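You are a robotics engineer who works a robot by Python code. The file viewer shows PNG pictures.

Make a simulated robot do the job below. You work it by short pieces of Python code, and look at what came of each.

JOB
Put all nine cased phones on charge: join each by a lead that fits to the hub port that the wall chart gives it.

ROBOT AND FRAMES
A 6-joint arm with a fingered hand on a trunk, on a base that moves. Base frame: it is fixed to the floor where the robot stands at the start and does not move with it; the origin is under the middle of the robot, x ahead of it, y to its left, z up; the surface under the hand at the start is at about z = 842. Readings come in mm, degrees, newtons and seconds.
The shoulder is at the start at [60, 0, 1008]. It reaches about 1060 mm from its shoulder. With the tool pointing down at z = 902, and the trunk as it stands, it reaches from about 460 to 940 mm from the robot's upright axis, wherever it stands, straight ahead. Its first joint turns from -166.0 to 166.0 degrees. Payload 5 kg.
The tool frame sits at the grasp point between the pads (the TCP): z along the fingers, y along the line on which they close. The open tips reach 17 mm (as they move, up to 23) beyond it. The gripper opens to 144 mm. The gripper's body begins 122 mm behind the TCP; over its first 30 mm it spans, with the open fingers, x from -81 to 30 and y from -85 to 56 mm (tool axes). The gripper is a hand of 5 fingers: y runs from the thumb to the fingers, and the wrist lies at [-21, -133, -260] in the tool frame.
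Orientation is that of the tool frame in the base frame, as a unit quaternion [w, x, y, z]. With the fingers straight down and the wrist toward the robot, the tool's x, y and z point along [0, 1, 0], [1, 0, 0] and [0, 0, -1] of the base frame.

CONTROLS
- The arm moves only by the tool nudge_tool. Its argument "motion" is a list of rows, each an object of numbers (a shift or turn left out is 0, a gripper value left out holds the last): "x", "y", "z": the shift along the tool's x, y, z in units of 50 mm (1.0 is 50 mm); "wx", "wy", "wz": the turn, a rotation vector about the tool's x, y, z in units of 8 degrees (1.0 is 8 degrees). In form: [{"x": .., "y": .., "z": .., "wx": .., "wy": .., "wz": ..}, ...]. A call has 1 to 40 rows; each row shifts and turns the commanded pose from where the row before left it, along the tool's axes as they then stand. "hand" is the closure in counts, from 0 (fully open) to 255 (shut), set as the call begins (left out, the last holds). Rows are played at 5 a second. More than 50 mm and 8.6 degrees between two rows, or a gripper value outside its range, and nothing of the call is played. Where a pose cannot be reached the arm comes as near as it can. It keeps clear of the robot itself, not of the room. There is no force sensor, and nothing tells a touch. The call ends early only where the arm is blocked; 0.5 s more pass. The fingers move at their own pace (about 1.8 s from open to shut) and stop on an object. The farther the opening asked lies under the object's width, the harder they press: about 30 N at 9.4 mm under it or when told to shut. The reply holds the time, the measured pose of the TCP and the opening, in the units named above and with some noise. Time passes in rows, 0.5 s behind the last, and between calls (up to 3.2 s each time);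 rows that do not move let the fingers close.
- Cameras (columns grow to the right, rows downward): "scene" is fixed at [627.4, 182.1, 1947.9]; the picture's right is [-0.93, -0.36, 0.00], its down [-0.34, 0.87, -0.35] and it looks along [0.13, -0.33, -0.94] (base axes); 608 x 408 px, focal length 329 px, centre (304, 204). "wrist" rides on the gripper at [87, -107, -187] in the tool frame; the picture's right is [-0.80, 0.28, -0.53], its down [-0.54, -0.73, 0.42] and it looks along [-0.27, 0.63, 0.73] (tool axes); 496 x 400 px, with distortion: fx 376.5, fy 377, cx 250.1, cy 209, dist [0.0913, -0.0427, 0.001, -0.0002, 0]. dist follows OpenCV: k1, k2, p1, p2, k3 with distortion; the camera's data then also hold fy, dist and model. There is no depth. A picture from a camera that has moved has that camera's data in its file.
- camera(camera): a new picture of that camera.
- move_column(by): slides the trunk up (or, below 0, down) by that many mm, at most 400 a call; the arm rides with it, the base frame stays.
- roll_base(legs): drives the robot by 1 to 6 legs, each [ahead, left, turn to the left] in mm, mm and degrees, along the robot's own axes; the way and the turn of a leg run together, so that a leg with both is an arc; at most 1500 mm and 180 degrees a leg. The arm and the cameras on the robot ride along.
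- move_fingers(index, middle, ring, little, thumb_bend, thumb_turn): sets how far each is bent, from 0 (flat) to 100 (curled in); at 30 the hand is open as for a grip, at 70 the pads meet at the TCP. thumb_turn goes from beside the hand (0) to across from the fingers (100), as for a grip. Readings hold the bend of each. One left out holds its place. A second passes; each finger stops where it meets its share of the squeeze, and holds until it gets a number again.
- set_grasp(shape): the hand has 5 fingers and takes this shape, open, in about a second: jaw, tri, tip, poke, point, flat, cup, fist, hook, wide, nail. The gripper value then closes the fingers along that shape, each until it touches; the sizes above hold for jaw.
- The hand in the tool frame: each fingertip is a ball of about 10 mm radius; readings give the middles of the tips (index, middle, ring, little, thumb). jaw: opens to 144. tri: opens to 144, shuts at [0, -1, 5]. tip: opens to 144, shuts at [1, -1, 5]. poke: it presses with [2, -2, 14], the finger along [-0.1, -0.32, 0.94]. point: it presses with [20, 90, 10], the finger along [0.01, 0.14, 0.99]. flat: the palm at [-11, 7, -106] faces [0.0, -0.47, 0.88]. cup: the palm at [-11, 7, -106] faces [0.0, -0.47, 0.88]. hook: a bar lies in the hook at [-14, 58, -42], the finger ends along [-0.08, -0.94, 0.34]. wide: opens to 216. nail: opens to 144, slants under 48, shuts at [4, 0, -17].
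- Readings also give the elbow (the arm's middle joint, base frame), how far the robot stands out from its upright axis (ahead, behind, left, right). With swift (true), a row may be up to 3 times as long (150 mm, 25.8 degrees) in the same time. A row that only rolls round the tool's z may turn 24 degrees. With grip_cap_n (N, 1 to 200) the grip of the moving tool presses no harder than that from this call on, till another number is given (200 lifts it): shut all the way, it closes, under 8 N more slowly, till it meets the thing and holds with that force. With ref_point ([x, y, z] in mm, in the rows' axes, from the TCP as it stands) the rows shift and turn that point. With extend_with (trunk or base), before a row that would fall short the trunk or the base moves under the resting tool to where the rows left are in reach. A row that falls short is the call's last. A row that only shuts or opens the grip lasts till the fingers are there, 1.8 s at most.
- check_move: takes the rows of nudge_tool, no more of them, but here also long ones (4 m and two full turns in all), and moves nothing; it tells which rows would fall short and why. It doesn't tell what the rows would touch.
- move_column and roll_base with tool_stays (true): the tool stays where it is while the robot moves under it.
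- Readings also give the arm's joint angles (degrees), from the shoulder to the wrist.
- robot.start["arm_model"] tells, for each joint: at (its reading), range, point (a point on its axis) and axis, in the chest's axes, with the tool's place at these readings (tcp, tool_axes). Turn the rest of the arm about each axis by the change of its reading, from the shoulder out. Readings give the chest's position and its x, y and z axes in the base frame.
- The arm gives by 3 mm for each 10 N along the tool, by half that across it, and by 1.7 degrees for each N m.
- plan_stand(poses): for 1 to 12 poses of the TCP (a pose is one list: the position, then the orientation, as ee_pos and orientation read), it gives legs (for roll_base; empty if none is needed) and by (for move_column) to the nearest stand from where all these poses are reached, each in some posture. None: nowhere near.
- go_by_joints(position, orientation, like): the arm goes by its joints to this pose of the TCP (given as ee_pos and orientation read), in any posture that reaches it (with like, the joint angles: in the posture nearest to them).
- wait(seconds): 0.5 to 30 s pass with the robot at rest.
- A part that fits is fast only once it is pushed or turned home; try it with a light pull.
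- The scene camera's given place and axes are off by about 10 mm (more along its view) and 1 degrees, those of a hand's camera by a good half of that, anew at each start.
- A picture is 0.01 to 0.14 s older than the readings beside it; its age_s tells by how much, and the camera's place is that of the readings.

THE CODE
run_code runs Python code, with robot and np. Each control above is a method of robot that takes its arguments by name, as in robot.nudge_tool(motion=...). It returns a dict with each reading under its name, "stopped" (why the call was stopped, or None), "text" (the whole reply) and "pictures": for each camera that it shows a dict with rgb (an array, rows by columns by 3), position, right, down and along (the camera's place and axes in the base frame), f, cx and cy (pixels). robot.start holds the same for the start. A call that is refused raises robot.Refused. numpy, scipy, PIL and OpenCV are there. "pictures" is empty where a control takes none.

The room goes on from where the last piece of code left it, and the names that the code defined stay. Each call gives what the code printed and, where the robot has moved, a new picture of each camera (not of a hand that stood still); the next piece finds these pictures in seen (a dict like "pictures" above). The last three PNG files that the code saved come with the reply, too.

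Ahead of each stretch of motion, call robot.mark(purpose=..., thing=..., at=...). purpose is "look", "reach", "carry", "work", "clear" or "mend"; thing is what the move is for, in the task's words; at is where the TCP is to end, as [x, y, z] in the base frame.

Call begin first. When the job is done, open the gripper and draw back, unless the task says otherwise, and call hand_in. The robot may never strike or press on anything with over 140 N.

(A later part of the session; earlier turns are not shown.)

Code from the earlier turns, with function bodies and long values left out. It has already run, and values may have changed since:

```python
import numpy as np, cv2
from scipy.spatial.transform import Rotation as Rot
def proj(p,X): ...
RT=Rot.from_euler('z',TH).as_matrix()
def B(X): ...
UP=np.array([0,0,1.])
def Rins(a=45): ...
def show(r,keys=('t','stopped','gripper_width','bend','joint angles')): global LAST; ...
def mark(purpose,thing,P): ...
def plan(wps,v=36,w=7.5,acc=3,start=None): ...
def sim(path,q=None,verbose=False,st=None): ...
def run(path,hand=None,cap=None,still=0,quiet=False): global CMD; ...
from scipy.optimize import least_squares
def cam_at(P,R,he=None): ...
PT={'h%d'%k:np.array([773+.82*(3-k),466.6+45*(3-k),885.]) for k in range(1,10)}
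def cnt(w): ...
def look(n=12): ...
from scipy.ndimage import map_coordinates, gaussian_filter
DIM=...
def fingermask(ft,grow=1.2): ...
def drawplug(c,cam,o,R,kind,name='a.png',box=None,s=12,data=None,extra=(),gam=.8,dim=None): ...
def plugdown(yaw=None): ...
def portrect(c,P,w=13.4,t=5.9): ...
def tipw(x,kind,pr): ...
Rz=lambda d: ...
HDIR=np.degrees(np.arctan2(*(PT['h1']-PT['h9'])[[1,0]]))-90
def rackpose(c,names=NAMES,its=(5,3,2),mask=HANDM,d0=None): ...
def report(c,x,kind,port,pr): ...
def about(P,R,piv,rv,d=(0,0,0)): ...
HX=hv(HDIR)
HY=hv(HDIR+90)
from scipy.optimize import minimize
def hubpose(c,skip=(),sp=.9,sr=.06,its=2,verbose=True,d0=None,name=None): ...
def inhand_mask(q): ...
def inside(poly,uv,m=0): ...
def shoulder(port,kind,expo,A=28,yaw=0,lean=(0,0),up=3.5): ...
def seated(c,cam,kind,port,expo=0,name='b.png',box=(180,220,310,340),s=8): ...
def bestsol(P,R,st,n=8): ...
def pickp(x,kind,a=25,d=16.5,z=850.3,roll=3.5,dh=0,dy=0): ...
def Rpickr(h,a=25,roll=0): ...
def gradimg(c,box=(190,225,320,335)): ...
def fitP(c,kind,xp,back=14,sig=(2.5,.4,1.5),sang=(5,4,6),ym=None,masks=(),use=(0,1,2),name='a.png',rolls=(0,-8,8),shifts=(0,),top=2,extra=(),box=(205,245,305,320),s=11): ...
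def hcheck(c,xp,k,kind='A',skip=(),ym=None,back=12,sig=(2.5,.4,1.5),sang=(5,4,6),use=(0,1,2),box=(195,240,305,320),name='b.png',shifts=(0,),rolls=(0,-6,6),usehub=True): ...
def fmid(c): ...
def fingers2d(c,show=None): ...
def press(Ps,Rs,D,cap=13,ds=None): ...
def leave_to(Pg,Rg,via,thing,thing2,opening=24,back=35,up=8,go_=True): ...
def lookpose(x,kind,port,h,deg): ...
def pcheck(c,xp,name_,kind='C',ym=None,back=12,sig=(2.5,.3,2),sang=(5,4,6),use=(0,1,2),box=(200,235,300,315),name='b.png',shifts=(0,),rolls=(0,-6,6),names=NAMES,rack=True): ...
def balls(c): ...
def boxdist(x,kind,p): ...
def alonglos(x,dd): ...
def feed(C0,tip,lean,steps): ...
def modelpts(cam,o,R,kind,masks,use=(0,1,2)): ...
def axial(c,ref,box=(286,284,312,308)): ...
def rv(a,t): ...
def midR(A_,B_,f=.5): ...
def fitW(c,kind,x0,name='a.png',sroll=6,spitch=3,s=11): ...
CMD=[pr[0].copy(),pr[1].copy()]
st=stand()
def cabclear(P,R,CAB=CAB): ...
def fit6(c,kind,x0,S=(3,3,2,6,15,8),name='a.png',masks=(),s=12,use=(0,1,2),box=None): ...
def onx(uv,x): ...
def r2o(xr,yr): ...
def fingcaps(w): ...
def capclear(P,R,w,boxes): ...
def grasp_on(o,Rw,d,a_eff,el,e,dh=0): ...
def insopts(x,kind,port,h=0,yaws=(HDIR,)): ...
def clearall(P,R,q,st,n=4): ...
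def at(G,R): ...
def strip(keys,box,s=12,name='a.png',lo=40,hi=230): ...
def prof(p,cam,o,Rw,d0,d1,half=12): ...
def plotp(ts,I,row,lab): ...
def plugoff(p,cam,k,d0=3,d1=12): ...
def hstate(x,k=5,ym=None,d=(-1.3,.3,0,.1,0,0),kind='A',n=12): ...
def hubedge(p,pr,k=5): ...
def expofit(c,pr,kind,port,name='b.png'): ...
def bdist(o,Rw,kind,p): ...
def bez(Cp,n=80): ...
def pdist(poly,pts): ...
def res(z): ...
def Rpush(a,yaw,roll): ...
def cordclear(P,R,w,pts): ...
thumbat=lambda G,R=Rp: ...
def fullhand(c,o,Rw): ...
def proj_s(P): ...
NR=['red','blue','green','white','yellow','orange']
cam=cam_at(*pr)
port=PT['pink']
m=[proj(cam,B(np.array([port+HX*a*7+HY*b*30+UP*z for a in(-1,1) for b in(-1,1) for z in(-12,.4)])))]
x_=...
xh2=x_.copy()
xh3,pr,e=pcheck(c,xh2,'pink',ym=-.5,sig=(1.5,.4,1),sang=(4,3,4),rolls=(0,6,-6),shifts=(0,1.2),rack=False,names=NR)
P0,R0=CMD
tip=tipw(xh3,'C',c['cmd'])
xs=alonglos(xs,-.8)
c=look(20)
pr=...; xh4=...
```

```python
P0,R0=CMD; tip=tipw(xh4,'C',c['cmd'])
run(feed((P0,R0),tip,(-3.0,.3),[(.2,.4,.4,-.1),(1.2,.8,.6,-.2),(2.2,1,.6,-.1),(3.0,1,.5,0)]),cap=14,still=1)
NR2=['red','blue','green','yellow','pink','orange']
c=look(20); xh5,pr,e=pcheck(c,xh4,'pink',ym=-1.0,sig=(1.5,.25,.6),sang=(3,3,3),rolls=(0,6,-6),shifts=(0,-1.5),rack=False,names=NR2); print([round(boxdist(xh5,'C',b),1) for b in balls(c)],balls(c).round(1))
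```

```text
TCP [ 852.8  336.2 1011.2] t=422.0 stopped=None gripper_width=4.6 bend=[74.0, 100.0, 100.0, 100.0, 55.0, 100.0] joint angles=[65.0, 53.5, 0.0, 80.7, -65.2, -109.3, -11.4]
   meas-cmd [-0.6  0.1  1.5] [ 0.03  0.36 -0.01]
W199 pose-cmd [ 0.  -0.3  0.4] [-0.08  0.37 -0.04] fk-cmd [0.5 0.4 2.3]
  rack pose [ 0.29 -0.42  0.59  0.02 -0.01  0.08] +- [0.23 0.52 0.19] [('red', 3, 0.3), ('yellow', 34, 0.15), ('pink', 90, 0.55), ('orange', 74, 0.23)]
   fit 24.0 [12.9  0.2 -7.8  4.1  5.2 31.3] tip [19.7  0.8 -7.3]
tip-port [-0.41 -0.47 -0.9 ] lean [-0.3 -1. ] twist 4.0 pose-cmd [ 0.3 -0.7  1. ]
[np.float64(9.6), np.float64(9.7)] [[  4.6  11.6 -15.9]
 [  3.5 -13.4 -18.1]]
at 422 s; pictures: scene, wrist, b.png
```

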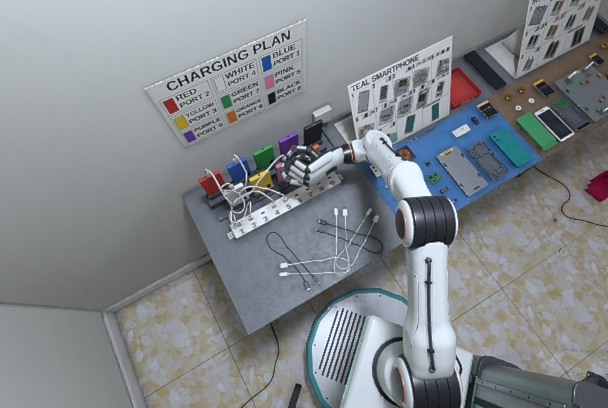

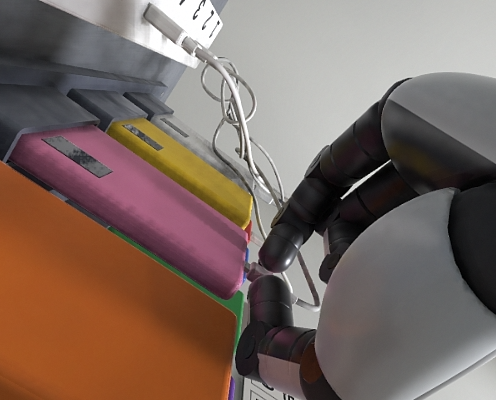

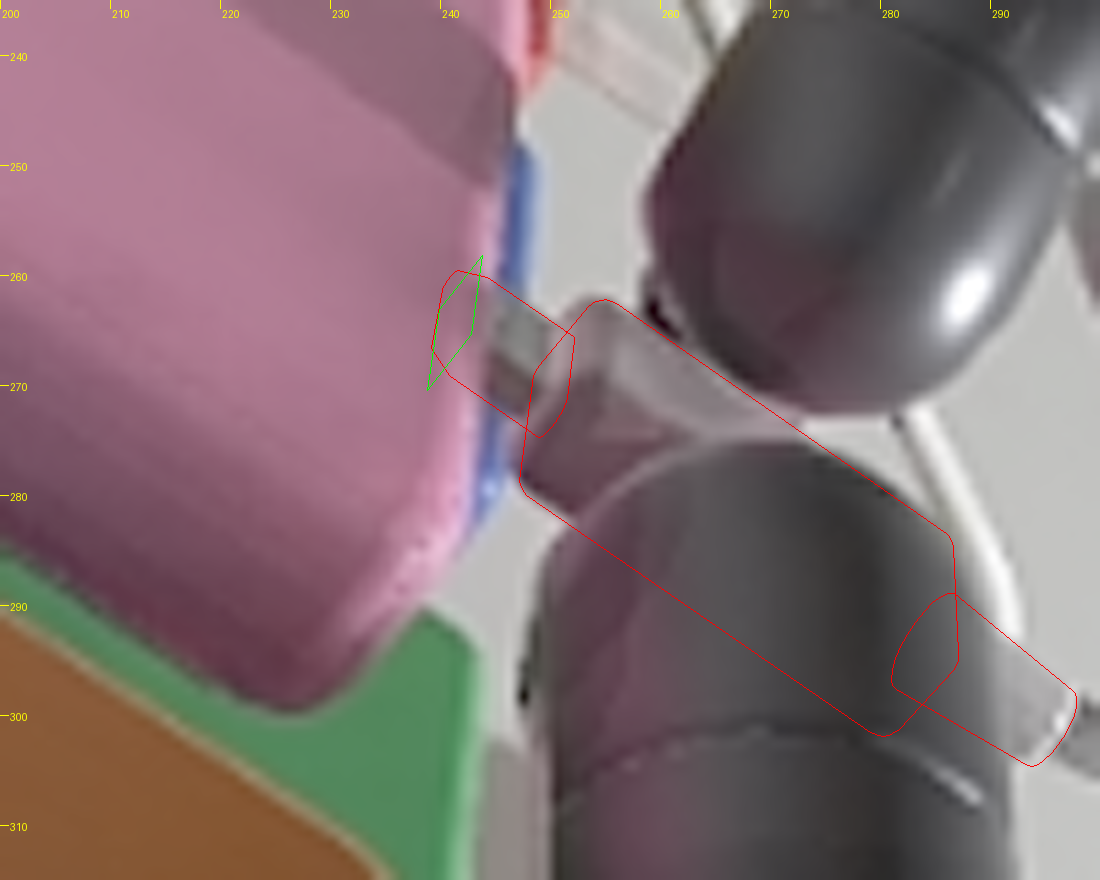

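```python
P0,R0=CMD; tip=tipw(xh5,'C',c['cmd'])
run([about(P0,R0,tip,[.4,0,-1.8],d=[.2,.3,-.3]),about(P0,R0,tip,[.8,0,-3.6],d=[.3,.6,-.7]),about(P0,R0,tip,[.8,0,-4],d=[0,.3,-1.3]),about(P0,R0,tip,[.8,0,-3],d=[.2,.3,-1.9])],cap=15,still=1)
c=look(20); xh6,pr,e=pcheck(c,xh5,'pink',ym=-1.0,sig=(1.5,.25,.6),sang=(3,3,3),rolls=(0,6,-6),shifts=(0,-1.5),rack=False,names=NR2); print([round(boxdist(xh6,'C',b),1) for b in balls(c)],balls(c).round(1))
```

```text
TCP [ 853.8  335.4 1010.2] t=423.2 stopped=None gripper_width=4.5 bend=[74.0, 100.0, 100.0, 100.0, 55.0, 100.0] joint angles=[64.9, 52.2, 0.0, 84.0, -63.9, -106.8, -14.1]
   meas-cmd [-0.1 -0.3  2.3] [-0.24  0.27  0.23]
W200 pose-cmd [-0.6 -0.5  2.1] [-0.17  0.33  0.22] fk-cmd [0.4 1.2 3.2]
  rack pose [ 0.65 -0.22 -0.09  0.02 -0.01  0.07] +- [0.3  0.56 0.19] [('red', 7, 1.38), ('yellow', 33, 0.08), ('pink', 58, 0.57), ('orange', 70, 0.21)]
   fit 21.2 [12.7 -0.1 -7.9  3.6  4.2 31.2] tip [19.5  0.4 -7.5]
tip-port [-0.44 -0.66 -1.5 ] lean [-0.2 -1.4] twist 1.3 pose-cmd [ 0.  -0.7  2. ]
[np.float64(9.6), np.float64(9.0)] [[  4.6  11.6 -15.9]
 [  2.4 -12.9 -17.8]]
at 423 s; pictures: scene, wrist, b.png
```

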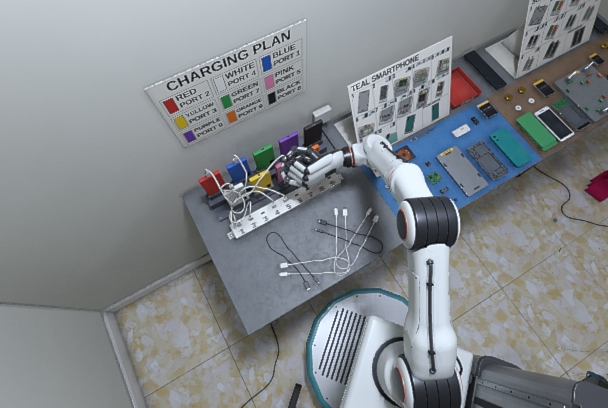

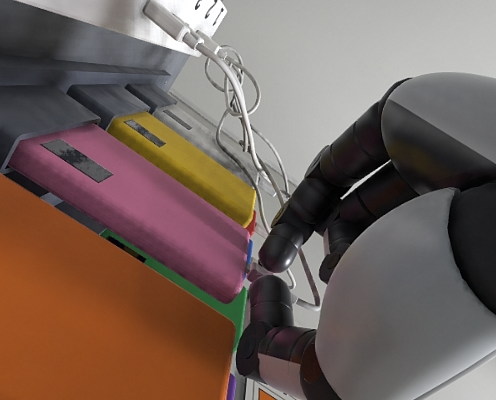

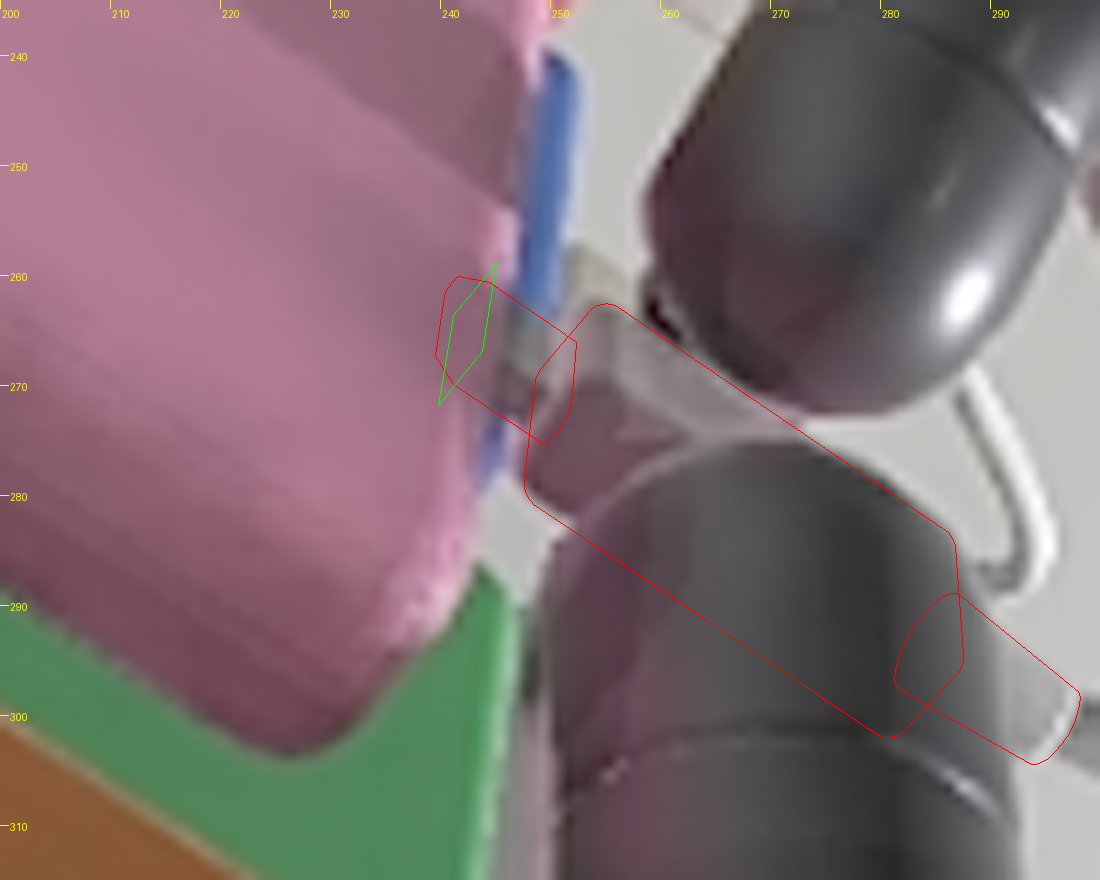

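```python
P0,R0=CMD; tip=tipw(xh6,'C',c['cmd']); print(clearall(P0,R0,np.array(LAST['joint angles']),st,3))
run([about(P0,R0,tip,[.5,0,-1.2],d=[.2,.3,-.5]),about(P0,R0,tip,[1,.3,-2],d=[.3,.6,-1.0]),about(P0,R0,tip,[.8,0,0],d=[0,.5,-1.5]),about(P0,R0,tip,[.6,0,-.5],d=[.1,.4,-2.0])],still=1)
c=look(20); xh7,pr,e=pcheck(c,xh6,'pink',ym=-1.0,sig=(1.5,.25,.6),sang=(3,3,3),rolls=(0,6,-6),shifts=(0,-1.5),rack=False,names=NR2); print([round(boxdist(xh7,'C',b),1) for b in balls(c)],balls(c).round(1))
```

```text
[(12, ('thumb', 'front'), [805.0, 243.0, 1020.0]), (33, ('knuckle', 'front'), [787.0, 359.0, 1001.0]), (35, ('palm', 'front'), [752.0, 266.0, 1042.0])]
TCP [ 853.9  334.1 1009.1] t=424.3 stopped=None gripper_width=4.4 bend=[74.0, 100.0, 100.0, 100.0, 55.0, 100.0] joint angles=[65.0, 52.6, 0.0, 84.0, -63.1, -107.1, -14.0]
   meas-cmd [-0.1 -1.8  3.1] [0.04 0.26 0.32]
W201 pose-cmd [ 0.1 -1.8  2.3] [-0.01  0.35  0.32] fk-cmd [ 1.  -0.1  3.7]
  rack pose [-0.51 -0.17  0.37 -0.02 -0.02  0.06] +- [0.31 0.56 0.23] [('red', 3, 0.34), ('yellow', 32, 0.07), ('pink', 56, 0.74), ('orange', 64, 0.21)]
   fit 21.0 [12.3 -0.1 -8.3  3.4  3.7 31. ] tip [19.2  0.3 -7.9]
tip-port [-0.98 -1.67 -2.49] lean [-0.1 -1.2] twist 1.1 pose-cmd [-0.4 -1.9  2.7]
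[np.float64(9.4), np.float64(8.9)] [[  4.6  11.6 -15.9]
 [  2.6 -12.9 -17.8]]
at 424 s; pictures: scene, wrist, b.png
```

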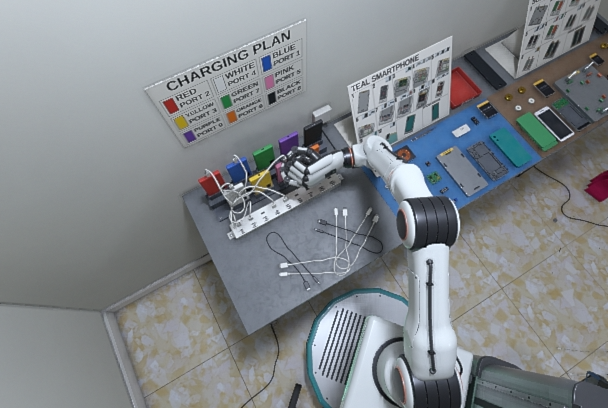

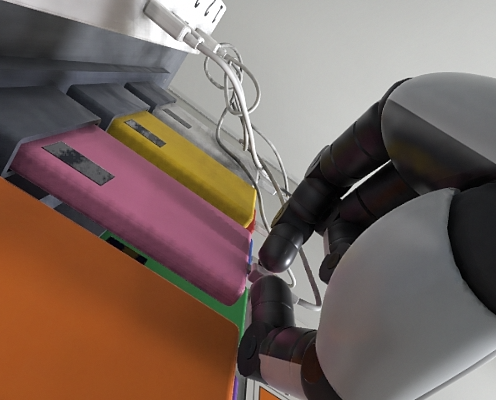

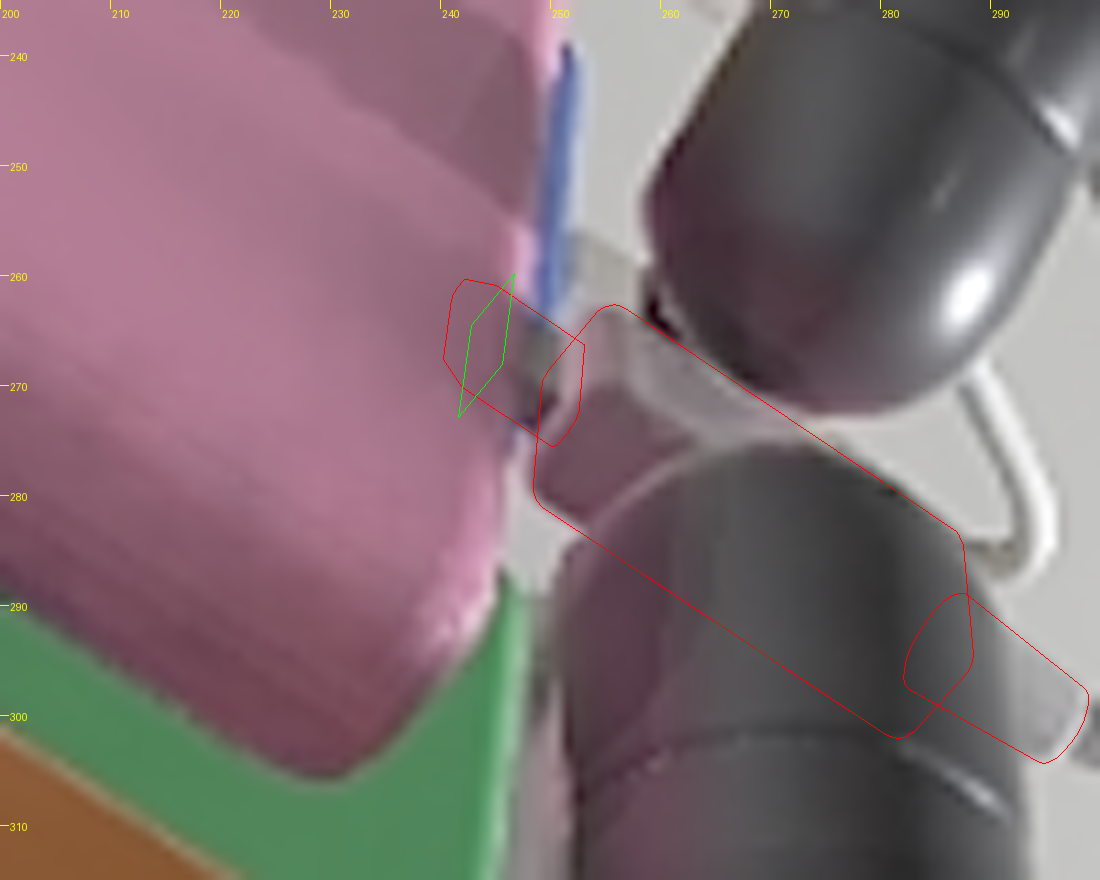

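```python
P0,R0=CMD; tip=tipw(xh7,'C',c['cmd'])
run([about(P0,R0,tip,[.3,0,1],d=[0,-.4,-.6]),about(P0,R0,tip,[.3,-.3,-.8],d=[0,-.7,-1.2]),about(P0,R0,tip,[.3,0,0],d=[0,-.6,-1.8])],still=1)
c=look(20); xh8,pr,e=pcheck(c,xh7,'pink',ym=-1.0,sig=(1.5,.25,.6),sang=(3,3,3),rolls=(0,6,-6),shifts=(0,-1.5),rack=True,names=['red','blue','green','yellow','orange']); print([round(boxdist(xh8,'C',b),1) for b in balls(c)],balls(c).round(1))
```

```text
TCP [ 853.7  335.2 1006.5] t=425.4 stopped=None gripper_width=4.1 bend=[74.0, 100.0, 100.0, 100.0, 55.0, 100.0] joint angles=[65.0, 52.8, 0.0, 84.0, -63.0, -107.1, -14.1]
   meas-cmd [-0.3 -0.   2.3] [-0.16  0.53  0.23]
W202 pose-cmd [-0.8 -0.6  2.4] [-0.17  0.48  0.24] fk-cmd [0.9 0.7 3.7]
  rack pose [ 0.37 -0.95  0.17 -0.   -0.    0.04] +- [0.32 0.57 0.37] [('yellow', 32, 0.04), ('orange', 61, 0.13)]
   fit 21.5 [10.8 -0.3 -8.5  3.8  3.4 30. ] tip [17.6  0.2 -8.1]
tip-port [-1.17 -2.04 -2.78] lean [ 0.3 -1.2] twist 2.0 pose-cmd [-0.5 -1.6  2.6]
[np.float64(10.4), np.float64(8.0)] [[  5.3  13.5 -15.7]
 [  1.2 -12.5 -17.2]]
at 425 s; pictures: scene, wrist, b.png, a.png
```

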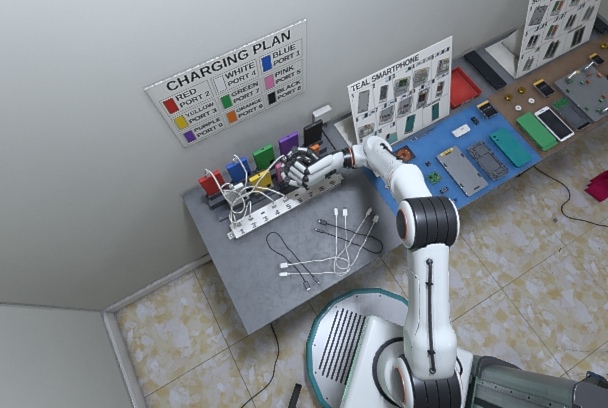

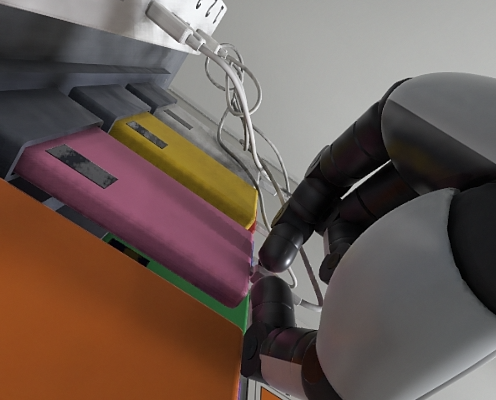

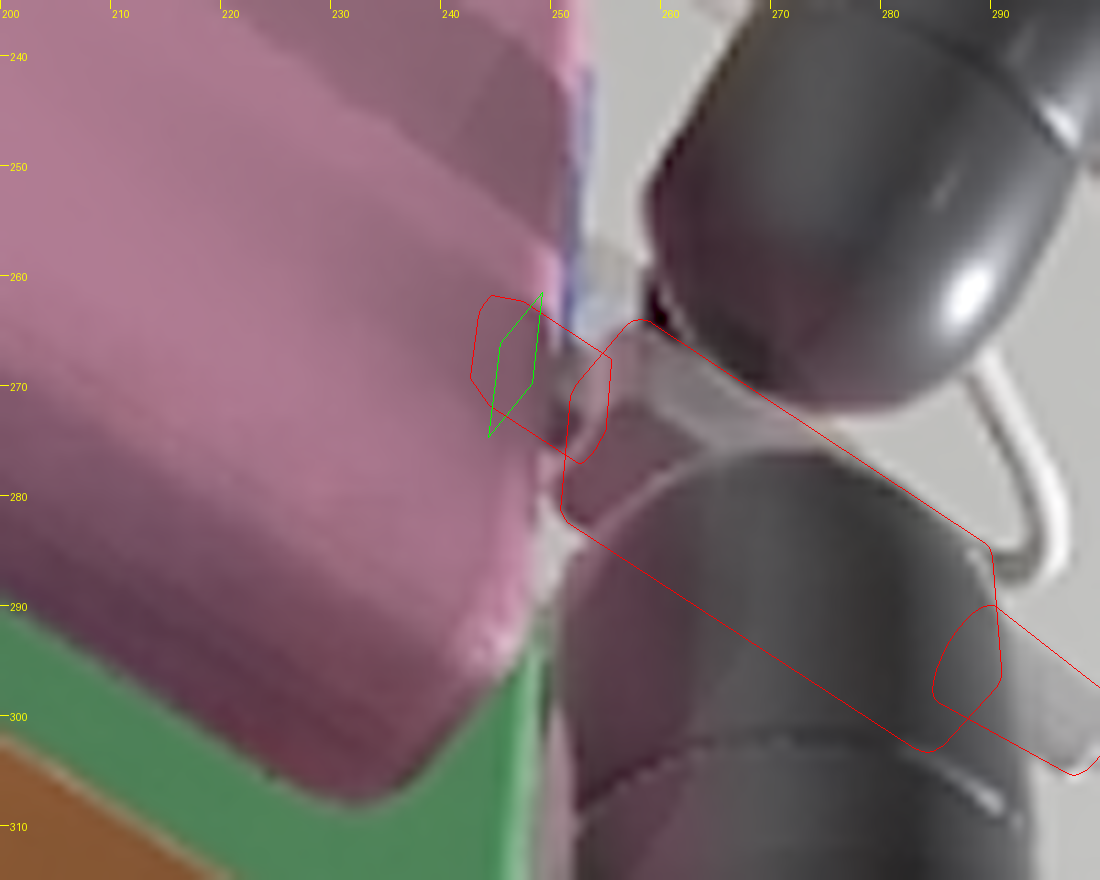

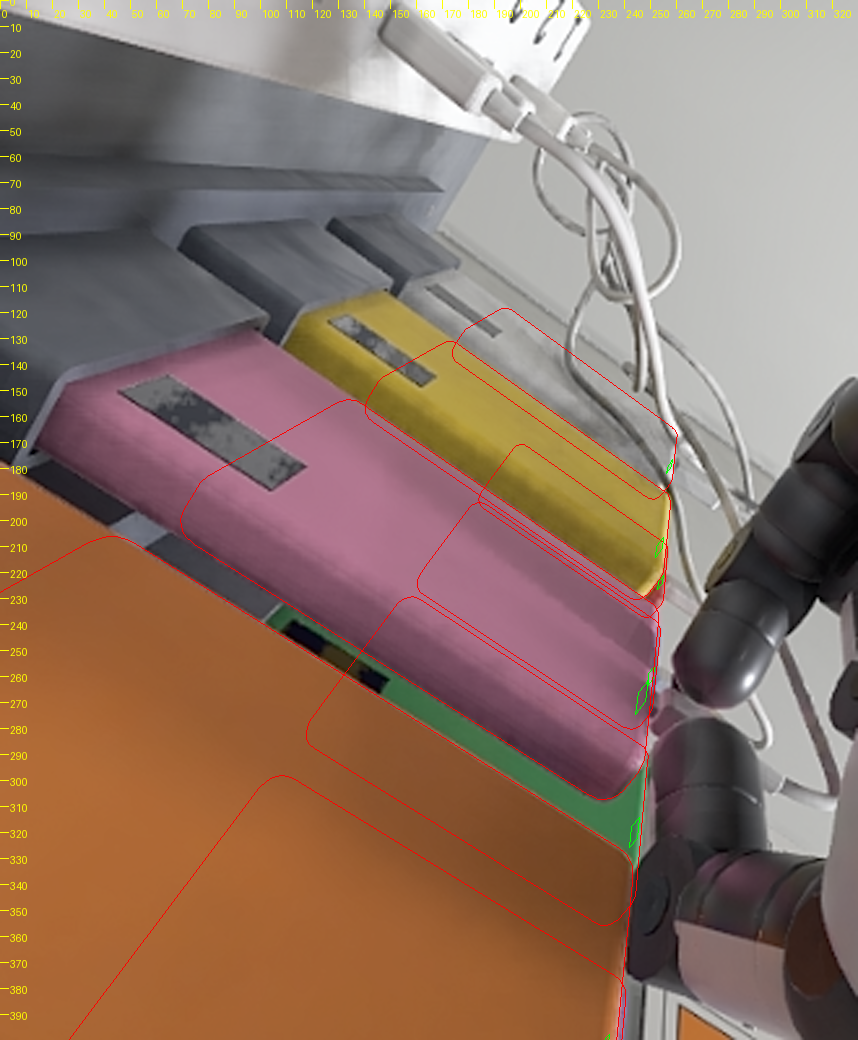

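```python
P0,R0=CMD; run([(P0+UP*1.6,R0),(P0+UP*3.0,R0)]); run([tuple(CMD)],hand=cnt(14))
c=look(12); pr=rackpose(c,['red','blue','green','yellow','orange']); seated(c,cam_at(*pr),'C',PT['pink'],4.4,box=(210,230,330,340),s=9)
```

```text
TCP [ 853.9  335.1 1006.8] t=425.9 stopped=None gripper_width=4.4 bend=[74.0, 100.0, 100.0, 100.0, 55.0, 100.0] joint angles=[65.0, 52.7, 0.0, 84.1, -63.0, -107.2, -13.9]
   meas-cmd [-0.1 -0.1 -0.4] [-0.22  0.49  0.31]
TCP [ 854.4  334.1 1006.1] t=427.4 stopped=None gripper_width=14.0 bend=[73.0, 95.0, 97.0, 98.0, 51.0, 100.0] joint angles=[65.0, 52.9, 0.0, 84.0, -62.8, -107.2, -14.1]
   meas-cmd [ 0.4 -1.1 -1.1] [-0.16  0.52  0.07]
W203 pose-cmd [ 0.5 -1.1 -1.2] [-0.09  0.52  0.1 ] fk-cmd [1.  0.8 0.4]
  rack pose [ 0.28 -0.48 -0.29  0.01  0.02  0.02] +- [0.32 0.57 0.51] [('yellow', 31, 0.07), ('orange', 61, 0.18)]
at 427 s; pictures: scene, wrist, b.png
```

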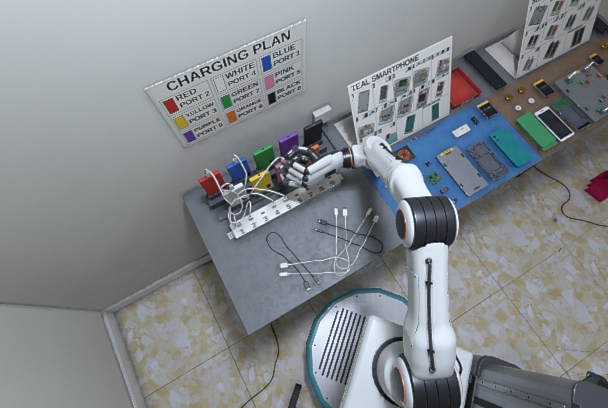

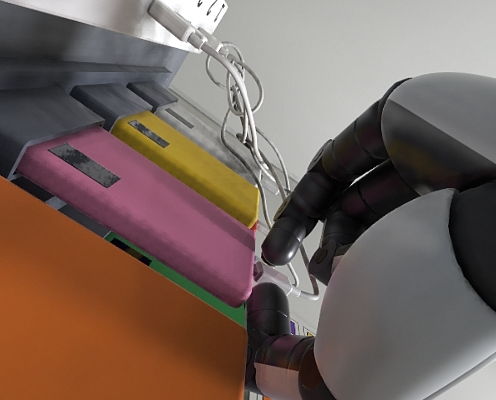

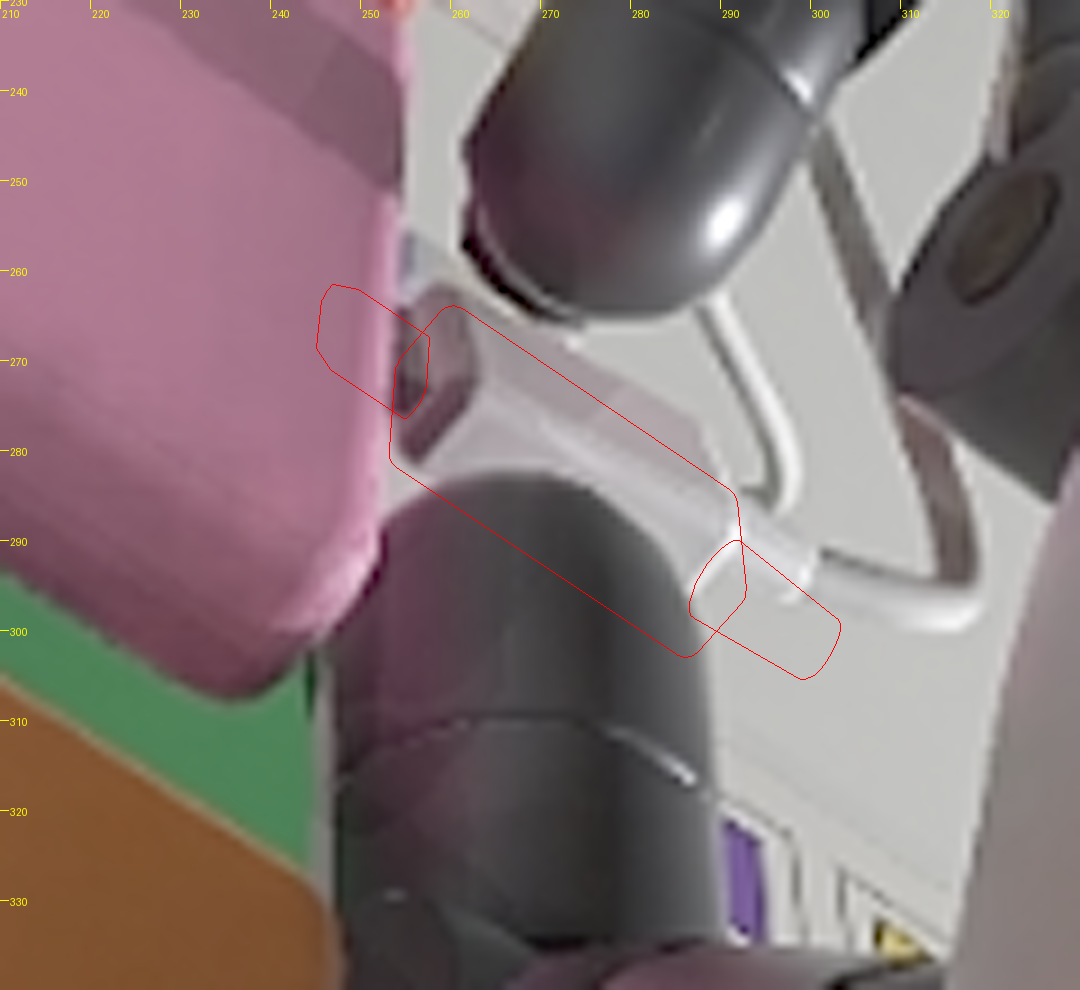

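```python
def standfit(c,pr,kind,port,seeds,name='a.png',box=(210,230,330,340),s=9,sd=(.6,.6,1.5,12,12,4),mh=7):
    "plug standing in a socket: z=[dx,dy,depth,leanX,leanY,twist]; lean = where its top goes"
    cam=cam_at(*pr); GI,bx=gradimg(c,(170,200,340,350)); mk=fingermask(c['ft'],1)+[proj(cam,B(np.array([port+HX*a*mh+HY*b*30+UP*z for a in(-1,1) for b in(-1,1) for z in(-12,.3)])))]; sd=np.array(sd,float)
    def pose_(z):
        R=Rot.from_rotvec(np.radians([-z[4],z[3],0])).as_matrix()@plugdown(HDIR+z[5]); return port+[z[0],z[1],-z[2]]-R[:,0]*DIM[kind]['Ls'],R
    def cost(u,M,lev,z0):
        z=u*sd; o,R=pose_(z); uv=proj(cam,B(M[0]@R.T+o)); G=GI[lev]; i=np.clip((uv-bx[:2])*4-.5,0,np.array(G.shape[1::-1])-1.01); g=np.stack([map_coordinates(G[...,k],[i[:,1],i[:,0]],order=1) for k in range(6)],1)
        gn=np.linalg.norm(g[:,:3]*M[1][:,:1]+g[:,3:]*M[1][:,1:],axis=1)/1.73; return -(M[2]*gn/(gn+(8,18)[lev])).sum()*.6+.5*((u-z0/sd)**2).sum()
    res=[]
    for z0 in seeds:
        z0=np.array(z0,float); u=z0/sd; zp=np.array([0,0,seeds[0][2],0,0,0.])
        for lev in (0,0,1):
            o,R=pose_(u*sd); M=modelpts(cam,B(o),RT@R,kind,mk,(0,1,2)); r_=minimize(cost,u,args=(M,lev,zp),method='Nelder-Mead',options=dict(xatol=.02,fatol=.02,maxfev=400,initial_simplex=np.r_[[u],u+np.diag(np.array([.4,.4,.5,2,2,2])/sd)])); u=r_.x
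        res.append((round(-r_.fun,1),(u*sd).round(1).tolist()))
    res.sort(reverse=True); print('  stand',res[:3]); z=np.array(res[0][1]); o,R=pose_(z)
    if name: drawplug(c,cam,B(o),RT@R,kind,name,box=box,s=s,gam=.8)
    return z,o,R
z,o,R=standfit(c,pr,'C',PT['pink'],[[0,0,2,0,18,0],[0,0,2,-4,10,0],[0,0,2,-8,0,0],[0,0,1.5,2,24,0]])
bw=[pr[0]+pr[1]@b for b in balls(c)]; print([(b-PT['pink']).round(1) for b in bw],[round(bdist(o,R,'C',b),1) for b in bw],[(R.T@(b-o)).round(1) for b in bw])
```

```text
stand [(np.float64(25.7), [-0.1, 0.0, 3.9, -8.9, -5.5, -1.4]), (np.float64(24.3), [0.4, -0.1, 2.5, -6.2, 12.5, 2.3]), (np.float64(24.2), [-0.4, 0.2, 2.7, 0.8, 11.8, -2.1])]
[array([-15.1,  12.1,   8.2]), array([  1. , -20.7,  12.8])] [np.float64(12.8), np.float64(13.0)] [array([ -6.2,  12.8, -13.6]), array([-11.3, -18.8,   4.6])]
at 427 s; pictures: a.png
```

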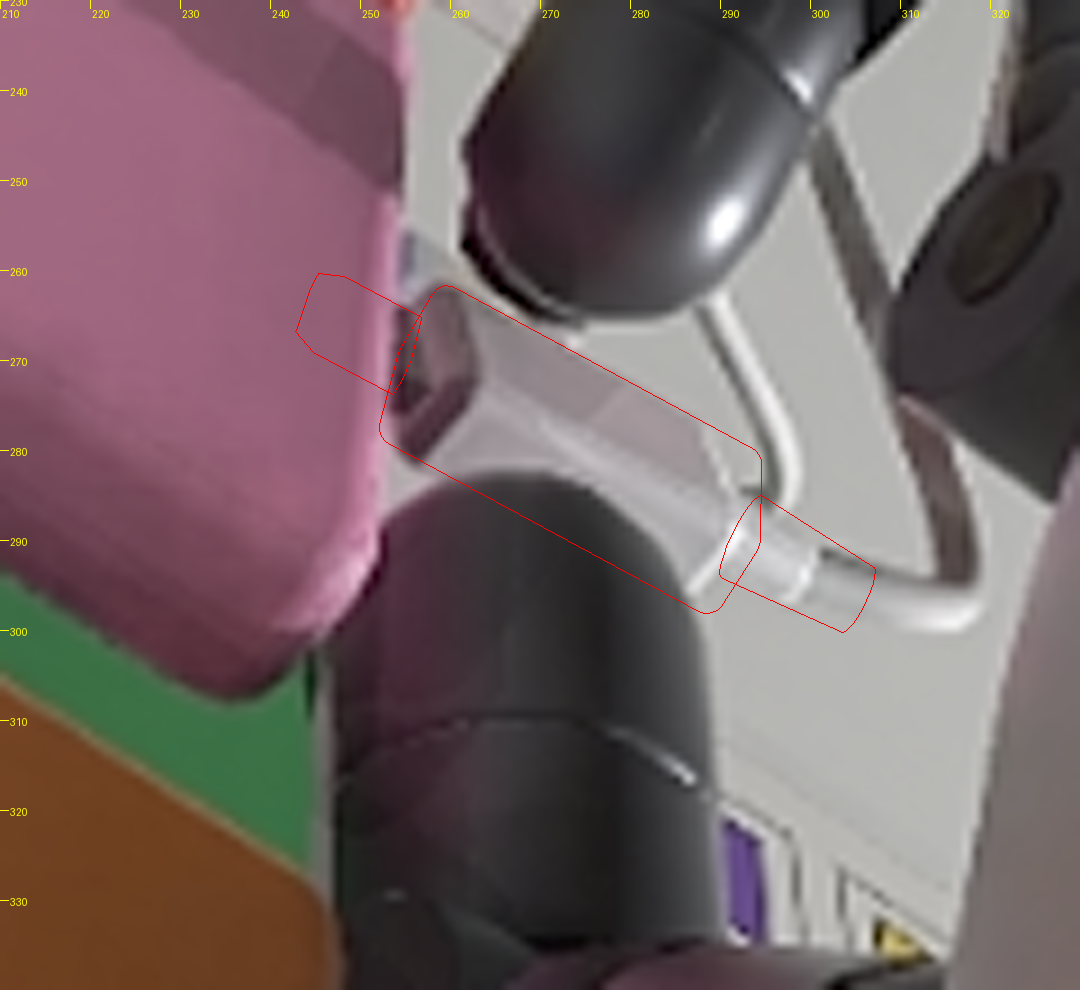

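```python
cam=cam_at(*pr); port=PT['pink']
def sp(z):
    R=Rot.from_rotvec(np.radians([-z[4],z[3],0])).as_matrix()@plugdown(HDIR+z[5]); return port+[z[0],z[1],-z[2]]-R[:,0]*6.9,R
def res(z):
    o,R=sp(z); return np.r_[(proj(cam,B(o))-[257.4,271.2])/.4,(proj(cam,B(o-R[:,0]*31.3))-[298.6,293.6])/.4,z[0]/.5,z[1]/.7,z[5]/1]
z=least_squares(res,[0,0,2,0,18,0]).x; o,R=sp(z); print(z.round(1)); drawplug(c,cam,B(o),RT@R,'C','a.png',box=(210,230,330,340),s=9,gam=.8)
print([round(bdist(o,R,'C',b),1) for b in bw],[(R.T@(b-o)).round(1) for b in bw])
nail=lambda b,sg:b+pr[1]@np.array([-1.5,-sg*6.75,9.5]); print([round(bdist(o,R,'C',nail(b,sg)),1) for b,sg in zip(bw,(1,-1))])
```

```text
[-0.1  0.1  1.5  1.5 14.2  0. ]
[np.float64(12.9), np.float64(17.6)] [array([ -5.1,   9.1, -15.5]), array([ -1.9, -23.6,   1.2])]
[np.float64(2.6), np.float64(7.9)]
at 427 s; pictures: a.png
```

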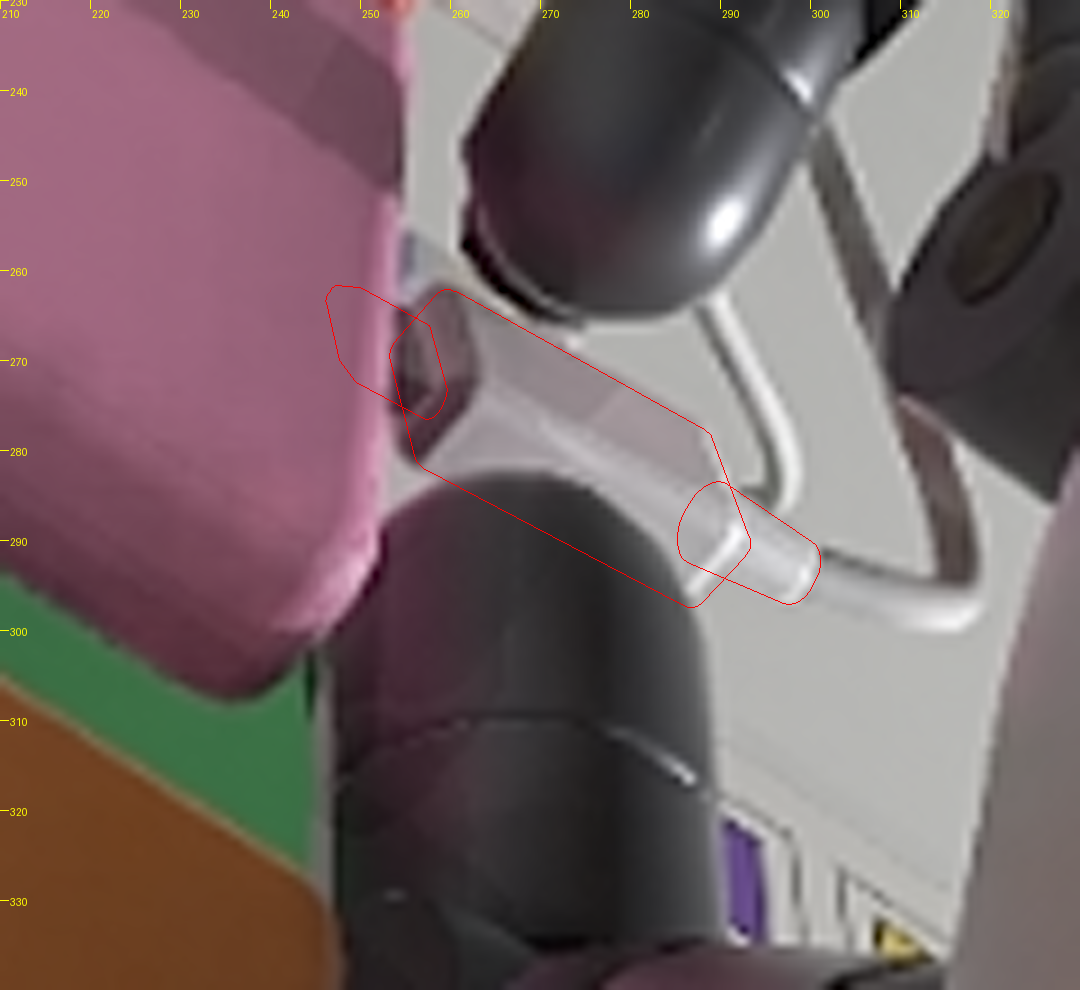

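```python
offc=c['cmd'][0]-pr[0]; print(offc)
Rg=Rz(HDIR+14)@Rins(4); midT=np.array([3.4,-.5,-16.7])
atm=lambda G,R:(port+np.array(G,float)-R@midT+offc*.5,R)
P0,R0=CMD; g0=P0+R0@midT-port-offc*.5; print(g0)
way=[atm(g0+[-.5,1,3],midR(R0,Rg,.25)),atm([-5.5,2.5,18],midR(R0,Rg,.7)),atm([-.6,3.6,22],Rg)]
path=plan(way,v=4,w=3.5); ok,q=sim(path); assert ok
for p,r in path:
    w=20; print([round(bdist(o,R,'C',p+r@np.array(b))-10,1) for b in ([3.8,20.5,-15.5],[2.8,-20.8,-17.8],[2.3,13.7,-6],[1.3,-14,-7])],end=' ')
mark('mend','lead 3 phone plug',path[-1][0]); run(path,hand=cnt(20))
c=look(12); pr=rackpose(c,['red','blue','green','purple','yellow','orange']); z2,o2,R2=standfit(c,pr,'C',port,[z],sd=(.4,.5,.6,8,12,2))
bw=[pr[0]+pr[1]@b for b in balls(c)]; print([(b-port).round(1) for b in bw],[(R2.T@(b-o2)).round(1) for b in bw])
```

```text
[-0.78  1.58  1.48]
[-7.08 -4.62 11.56]
  sim: rows 8 err 0.0 jump 3 margin 45 q5 93..106 clear 13 ('thumb', 'front') q [ 62.  44.   0. 102. -50. -93. -26.]
[np.float64(5.5), np.float64(9.2), np.float64(-4.8), np.float64(-0.4)] [np.float64(5.3), np.float64(9.4), np.float64(-5.0), np.float64(-0.3)] [np.float64(5.1), np.float64(8.9), np.float64(-4.8), np.float64(-0.6)] [np.float64(5.4), np.float64(6.7), np.float64(-3.0), np.float64(-2.1)] [np.float64(5.4), np.float64(5.1), np.float64(-1.5), np.float64(-2.7)] [np.float64(4.1), np.float64(5.0), np.float64(-1.5), np.float64(-1.3)] [np.float64(3.2), np.float64(5.1), np.float64(-1.5), np.float64(0.0)] [np.float64(2.8), np.float64(5.3), np.float64(-1.4), np.float64(0.8)] TCP [ 862.4  337.4 1016. ] t=429.5 stopped=None gripper_width=19.4 bend=[72.0, 93.0, 95.0, 96.0, 49.0, 100.0] joint angles=[62.1, 44.1, 0.0, 101.8, -49.8, -93.5, -26.1]
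   meas-cmd [-0.3 -1.1 -1.6] [ 0.34  0.06 -0.16]
W204 pose-cmd [ 0.1 -1.3 -0.9] [ 0.35  0.17 -0.11] fk-cmd [0.9 0.4 0.7]
  rack pose [-0.33  0.59 -0.36  0.08  0.   -0.01] +- [0.21 0.15 0.1 ] [('red', 18, 0.33), ('blue', 16, 0.1), ('green', 9, 0.2), ('purple', 44, 0.08), ('yellow', 57, 0.08), ('orange', 77, 0.11)]
  stand [(np.float64(42.5), [0.1, -0.2, 2.3, 1.3, 15.7, 2.1])]
[array([-4.9, 23.3, 21. ]), array([  2.1, -16.2,  21.7])] [array([-21.7,  16.5,  -5.3]), array([-11.9, -22. ,   1.1])]
at 430 s; pictures: scene, wrist, a.png
```

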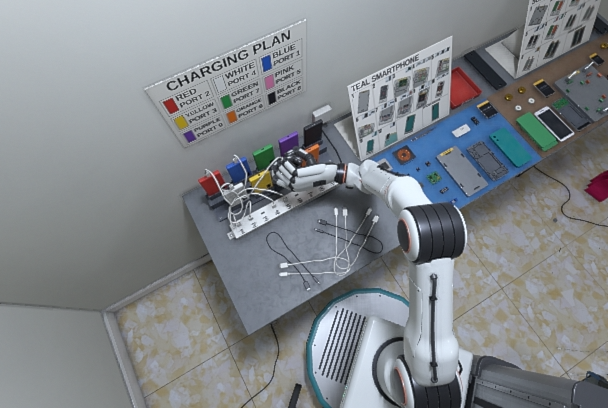

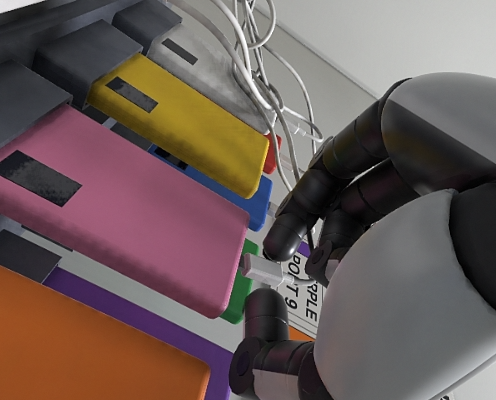

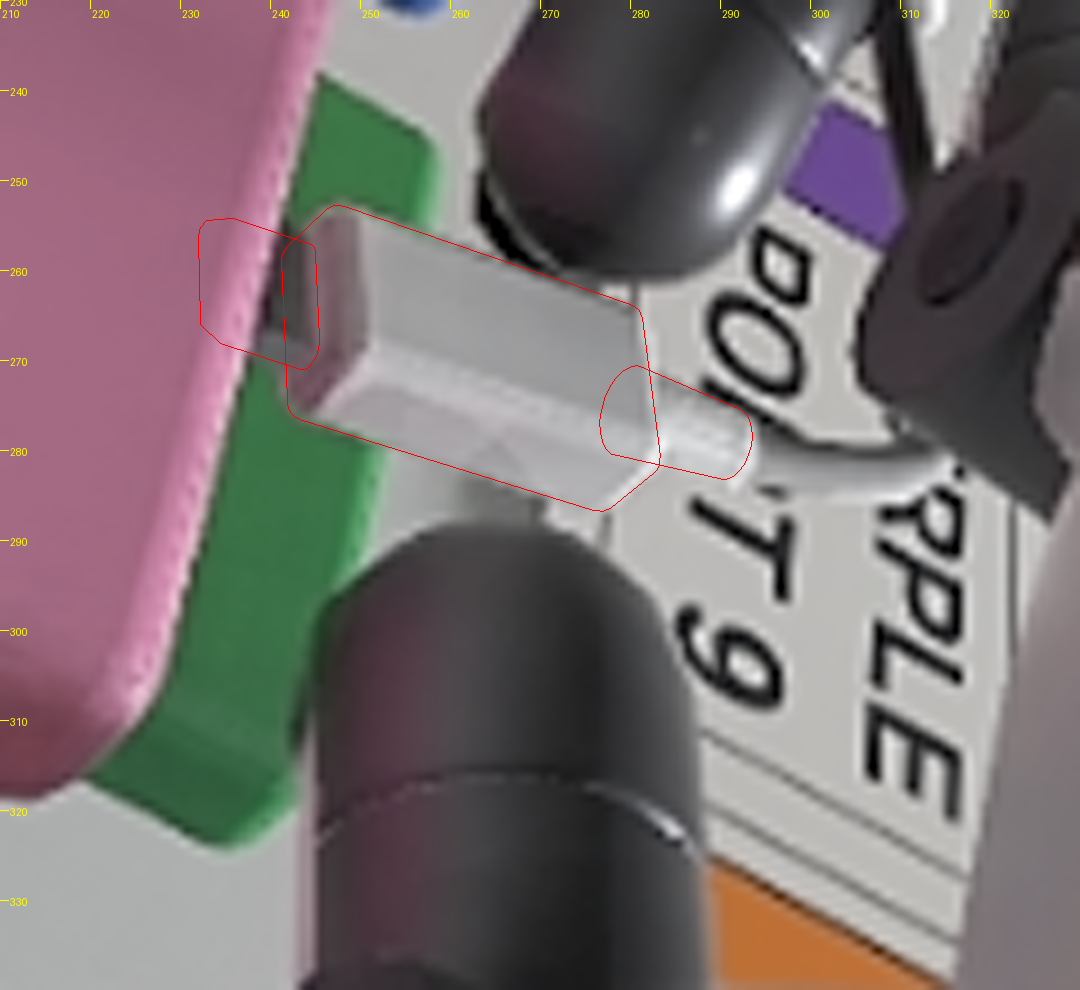

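```python
P0,R0=CMD
run([(P0+[1.2,-1.0,0],R0),(P0+[1.3,-2.0,-.2],R0),(P0+[1.3,-3.0,-.6],R0)],hand=255,cap=8,still=2)
c=look(12); pr=rackpose(c,['red','blue','green','purple','yellow','orange']); z3,o3,R3=standfit(c,pr,'C',port,[[0,0,2.4,0,0,0],[0,0,2.4,0,7,0],[0,0,2.4,0,-6,0]],sd=(.4,.5,.9,8,12,2))
bw=[pr[0]+pr[1]@b for b in balls(c)]; print([(b-port).round(1) for b in bw],[(R3.T@(b-o3)).round(1) for b in bw])
```

```text
TCP [ 864.2  336.8 1014.8] t=431.0 stopped=None gripper_width=9.2 bend=[74.0, 97.0, 99.0, 100.0, 53.0, 100.0] joint angles=[62.3, 44.4, 0.0, 101.3, -50.0, -93.6, -25.7]
   meas-cmd [ 0.2  1.3 -2.2] [ 0.35  0.24 -0.08]
W205 pose-cmd [ 0.3  0.3 -1.9] [ 0.32  0.25 -0.11] fk-cmd [0.8 0.9 0.6]
  rack pose [-0.42 -0.79  1.09  0.05 -0.04  0.09] +- [0.21 0.15 0.1 ] [('red', 19, 0.54), ('blue', 15, 0.34), ('green', 7, 0.2), ('purple', 43, 0.06), ('yellow', 57, 0.1), ('orange', 78, 0.12)]
  stand [(np.float64(31.7), [-0.1, 0.1, 1.8, -1.3, 3.9, 0.4]), (np.float64(31.4), [-0.1, 0.1, 1.8, -1.3, 3.9, 0.2]), (np.float64(27.4), [0.0, -0.1, 1.4, -1.2, 8.1, 0.8])]
[array([-2.2, 13.5, 20.2]), array([  0.1, -14.6,  20.3])] [array([-16. ,  11.9,  -1.7]), array([-14.1, -16.2,   0.9])]
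at 431 s; pictures: scene, wrist, a.png
```

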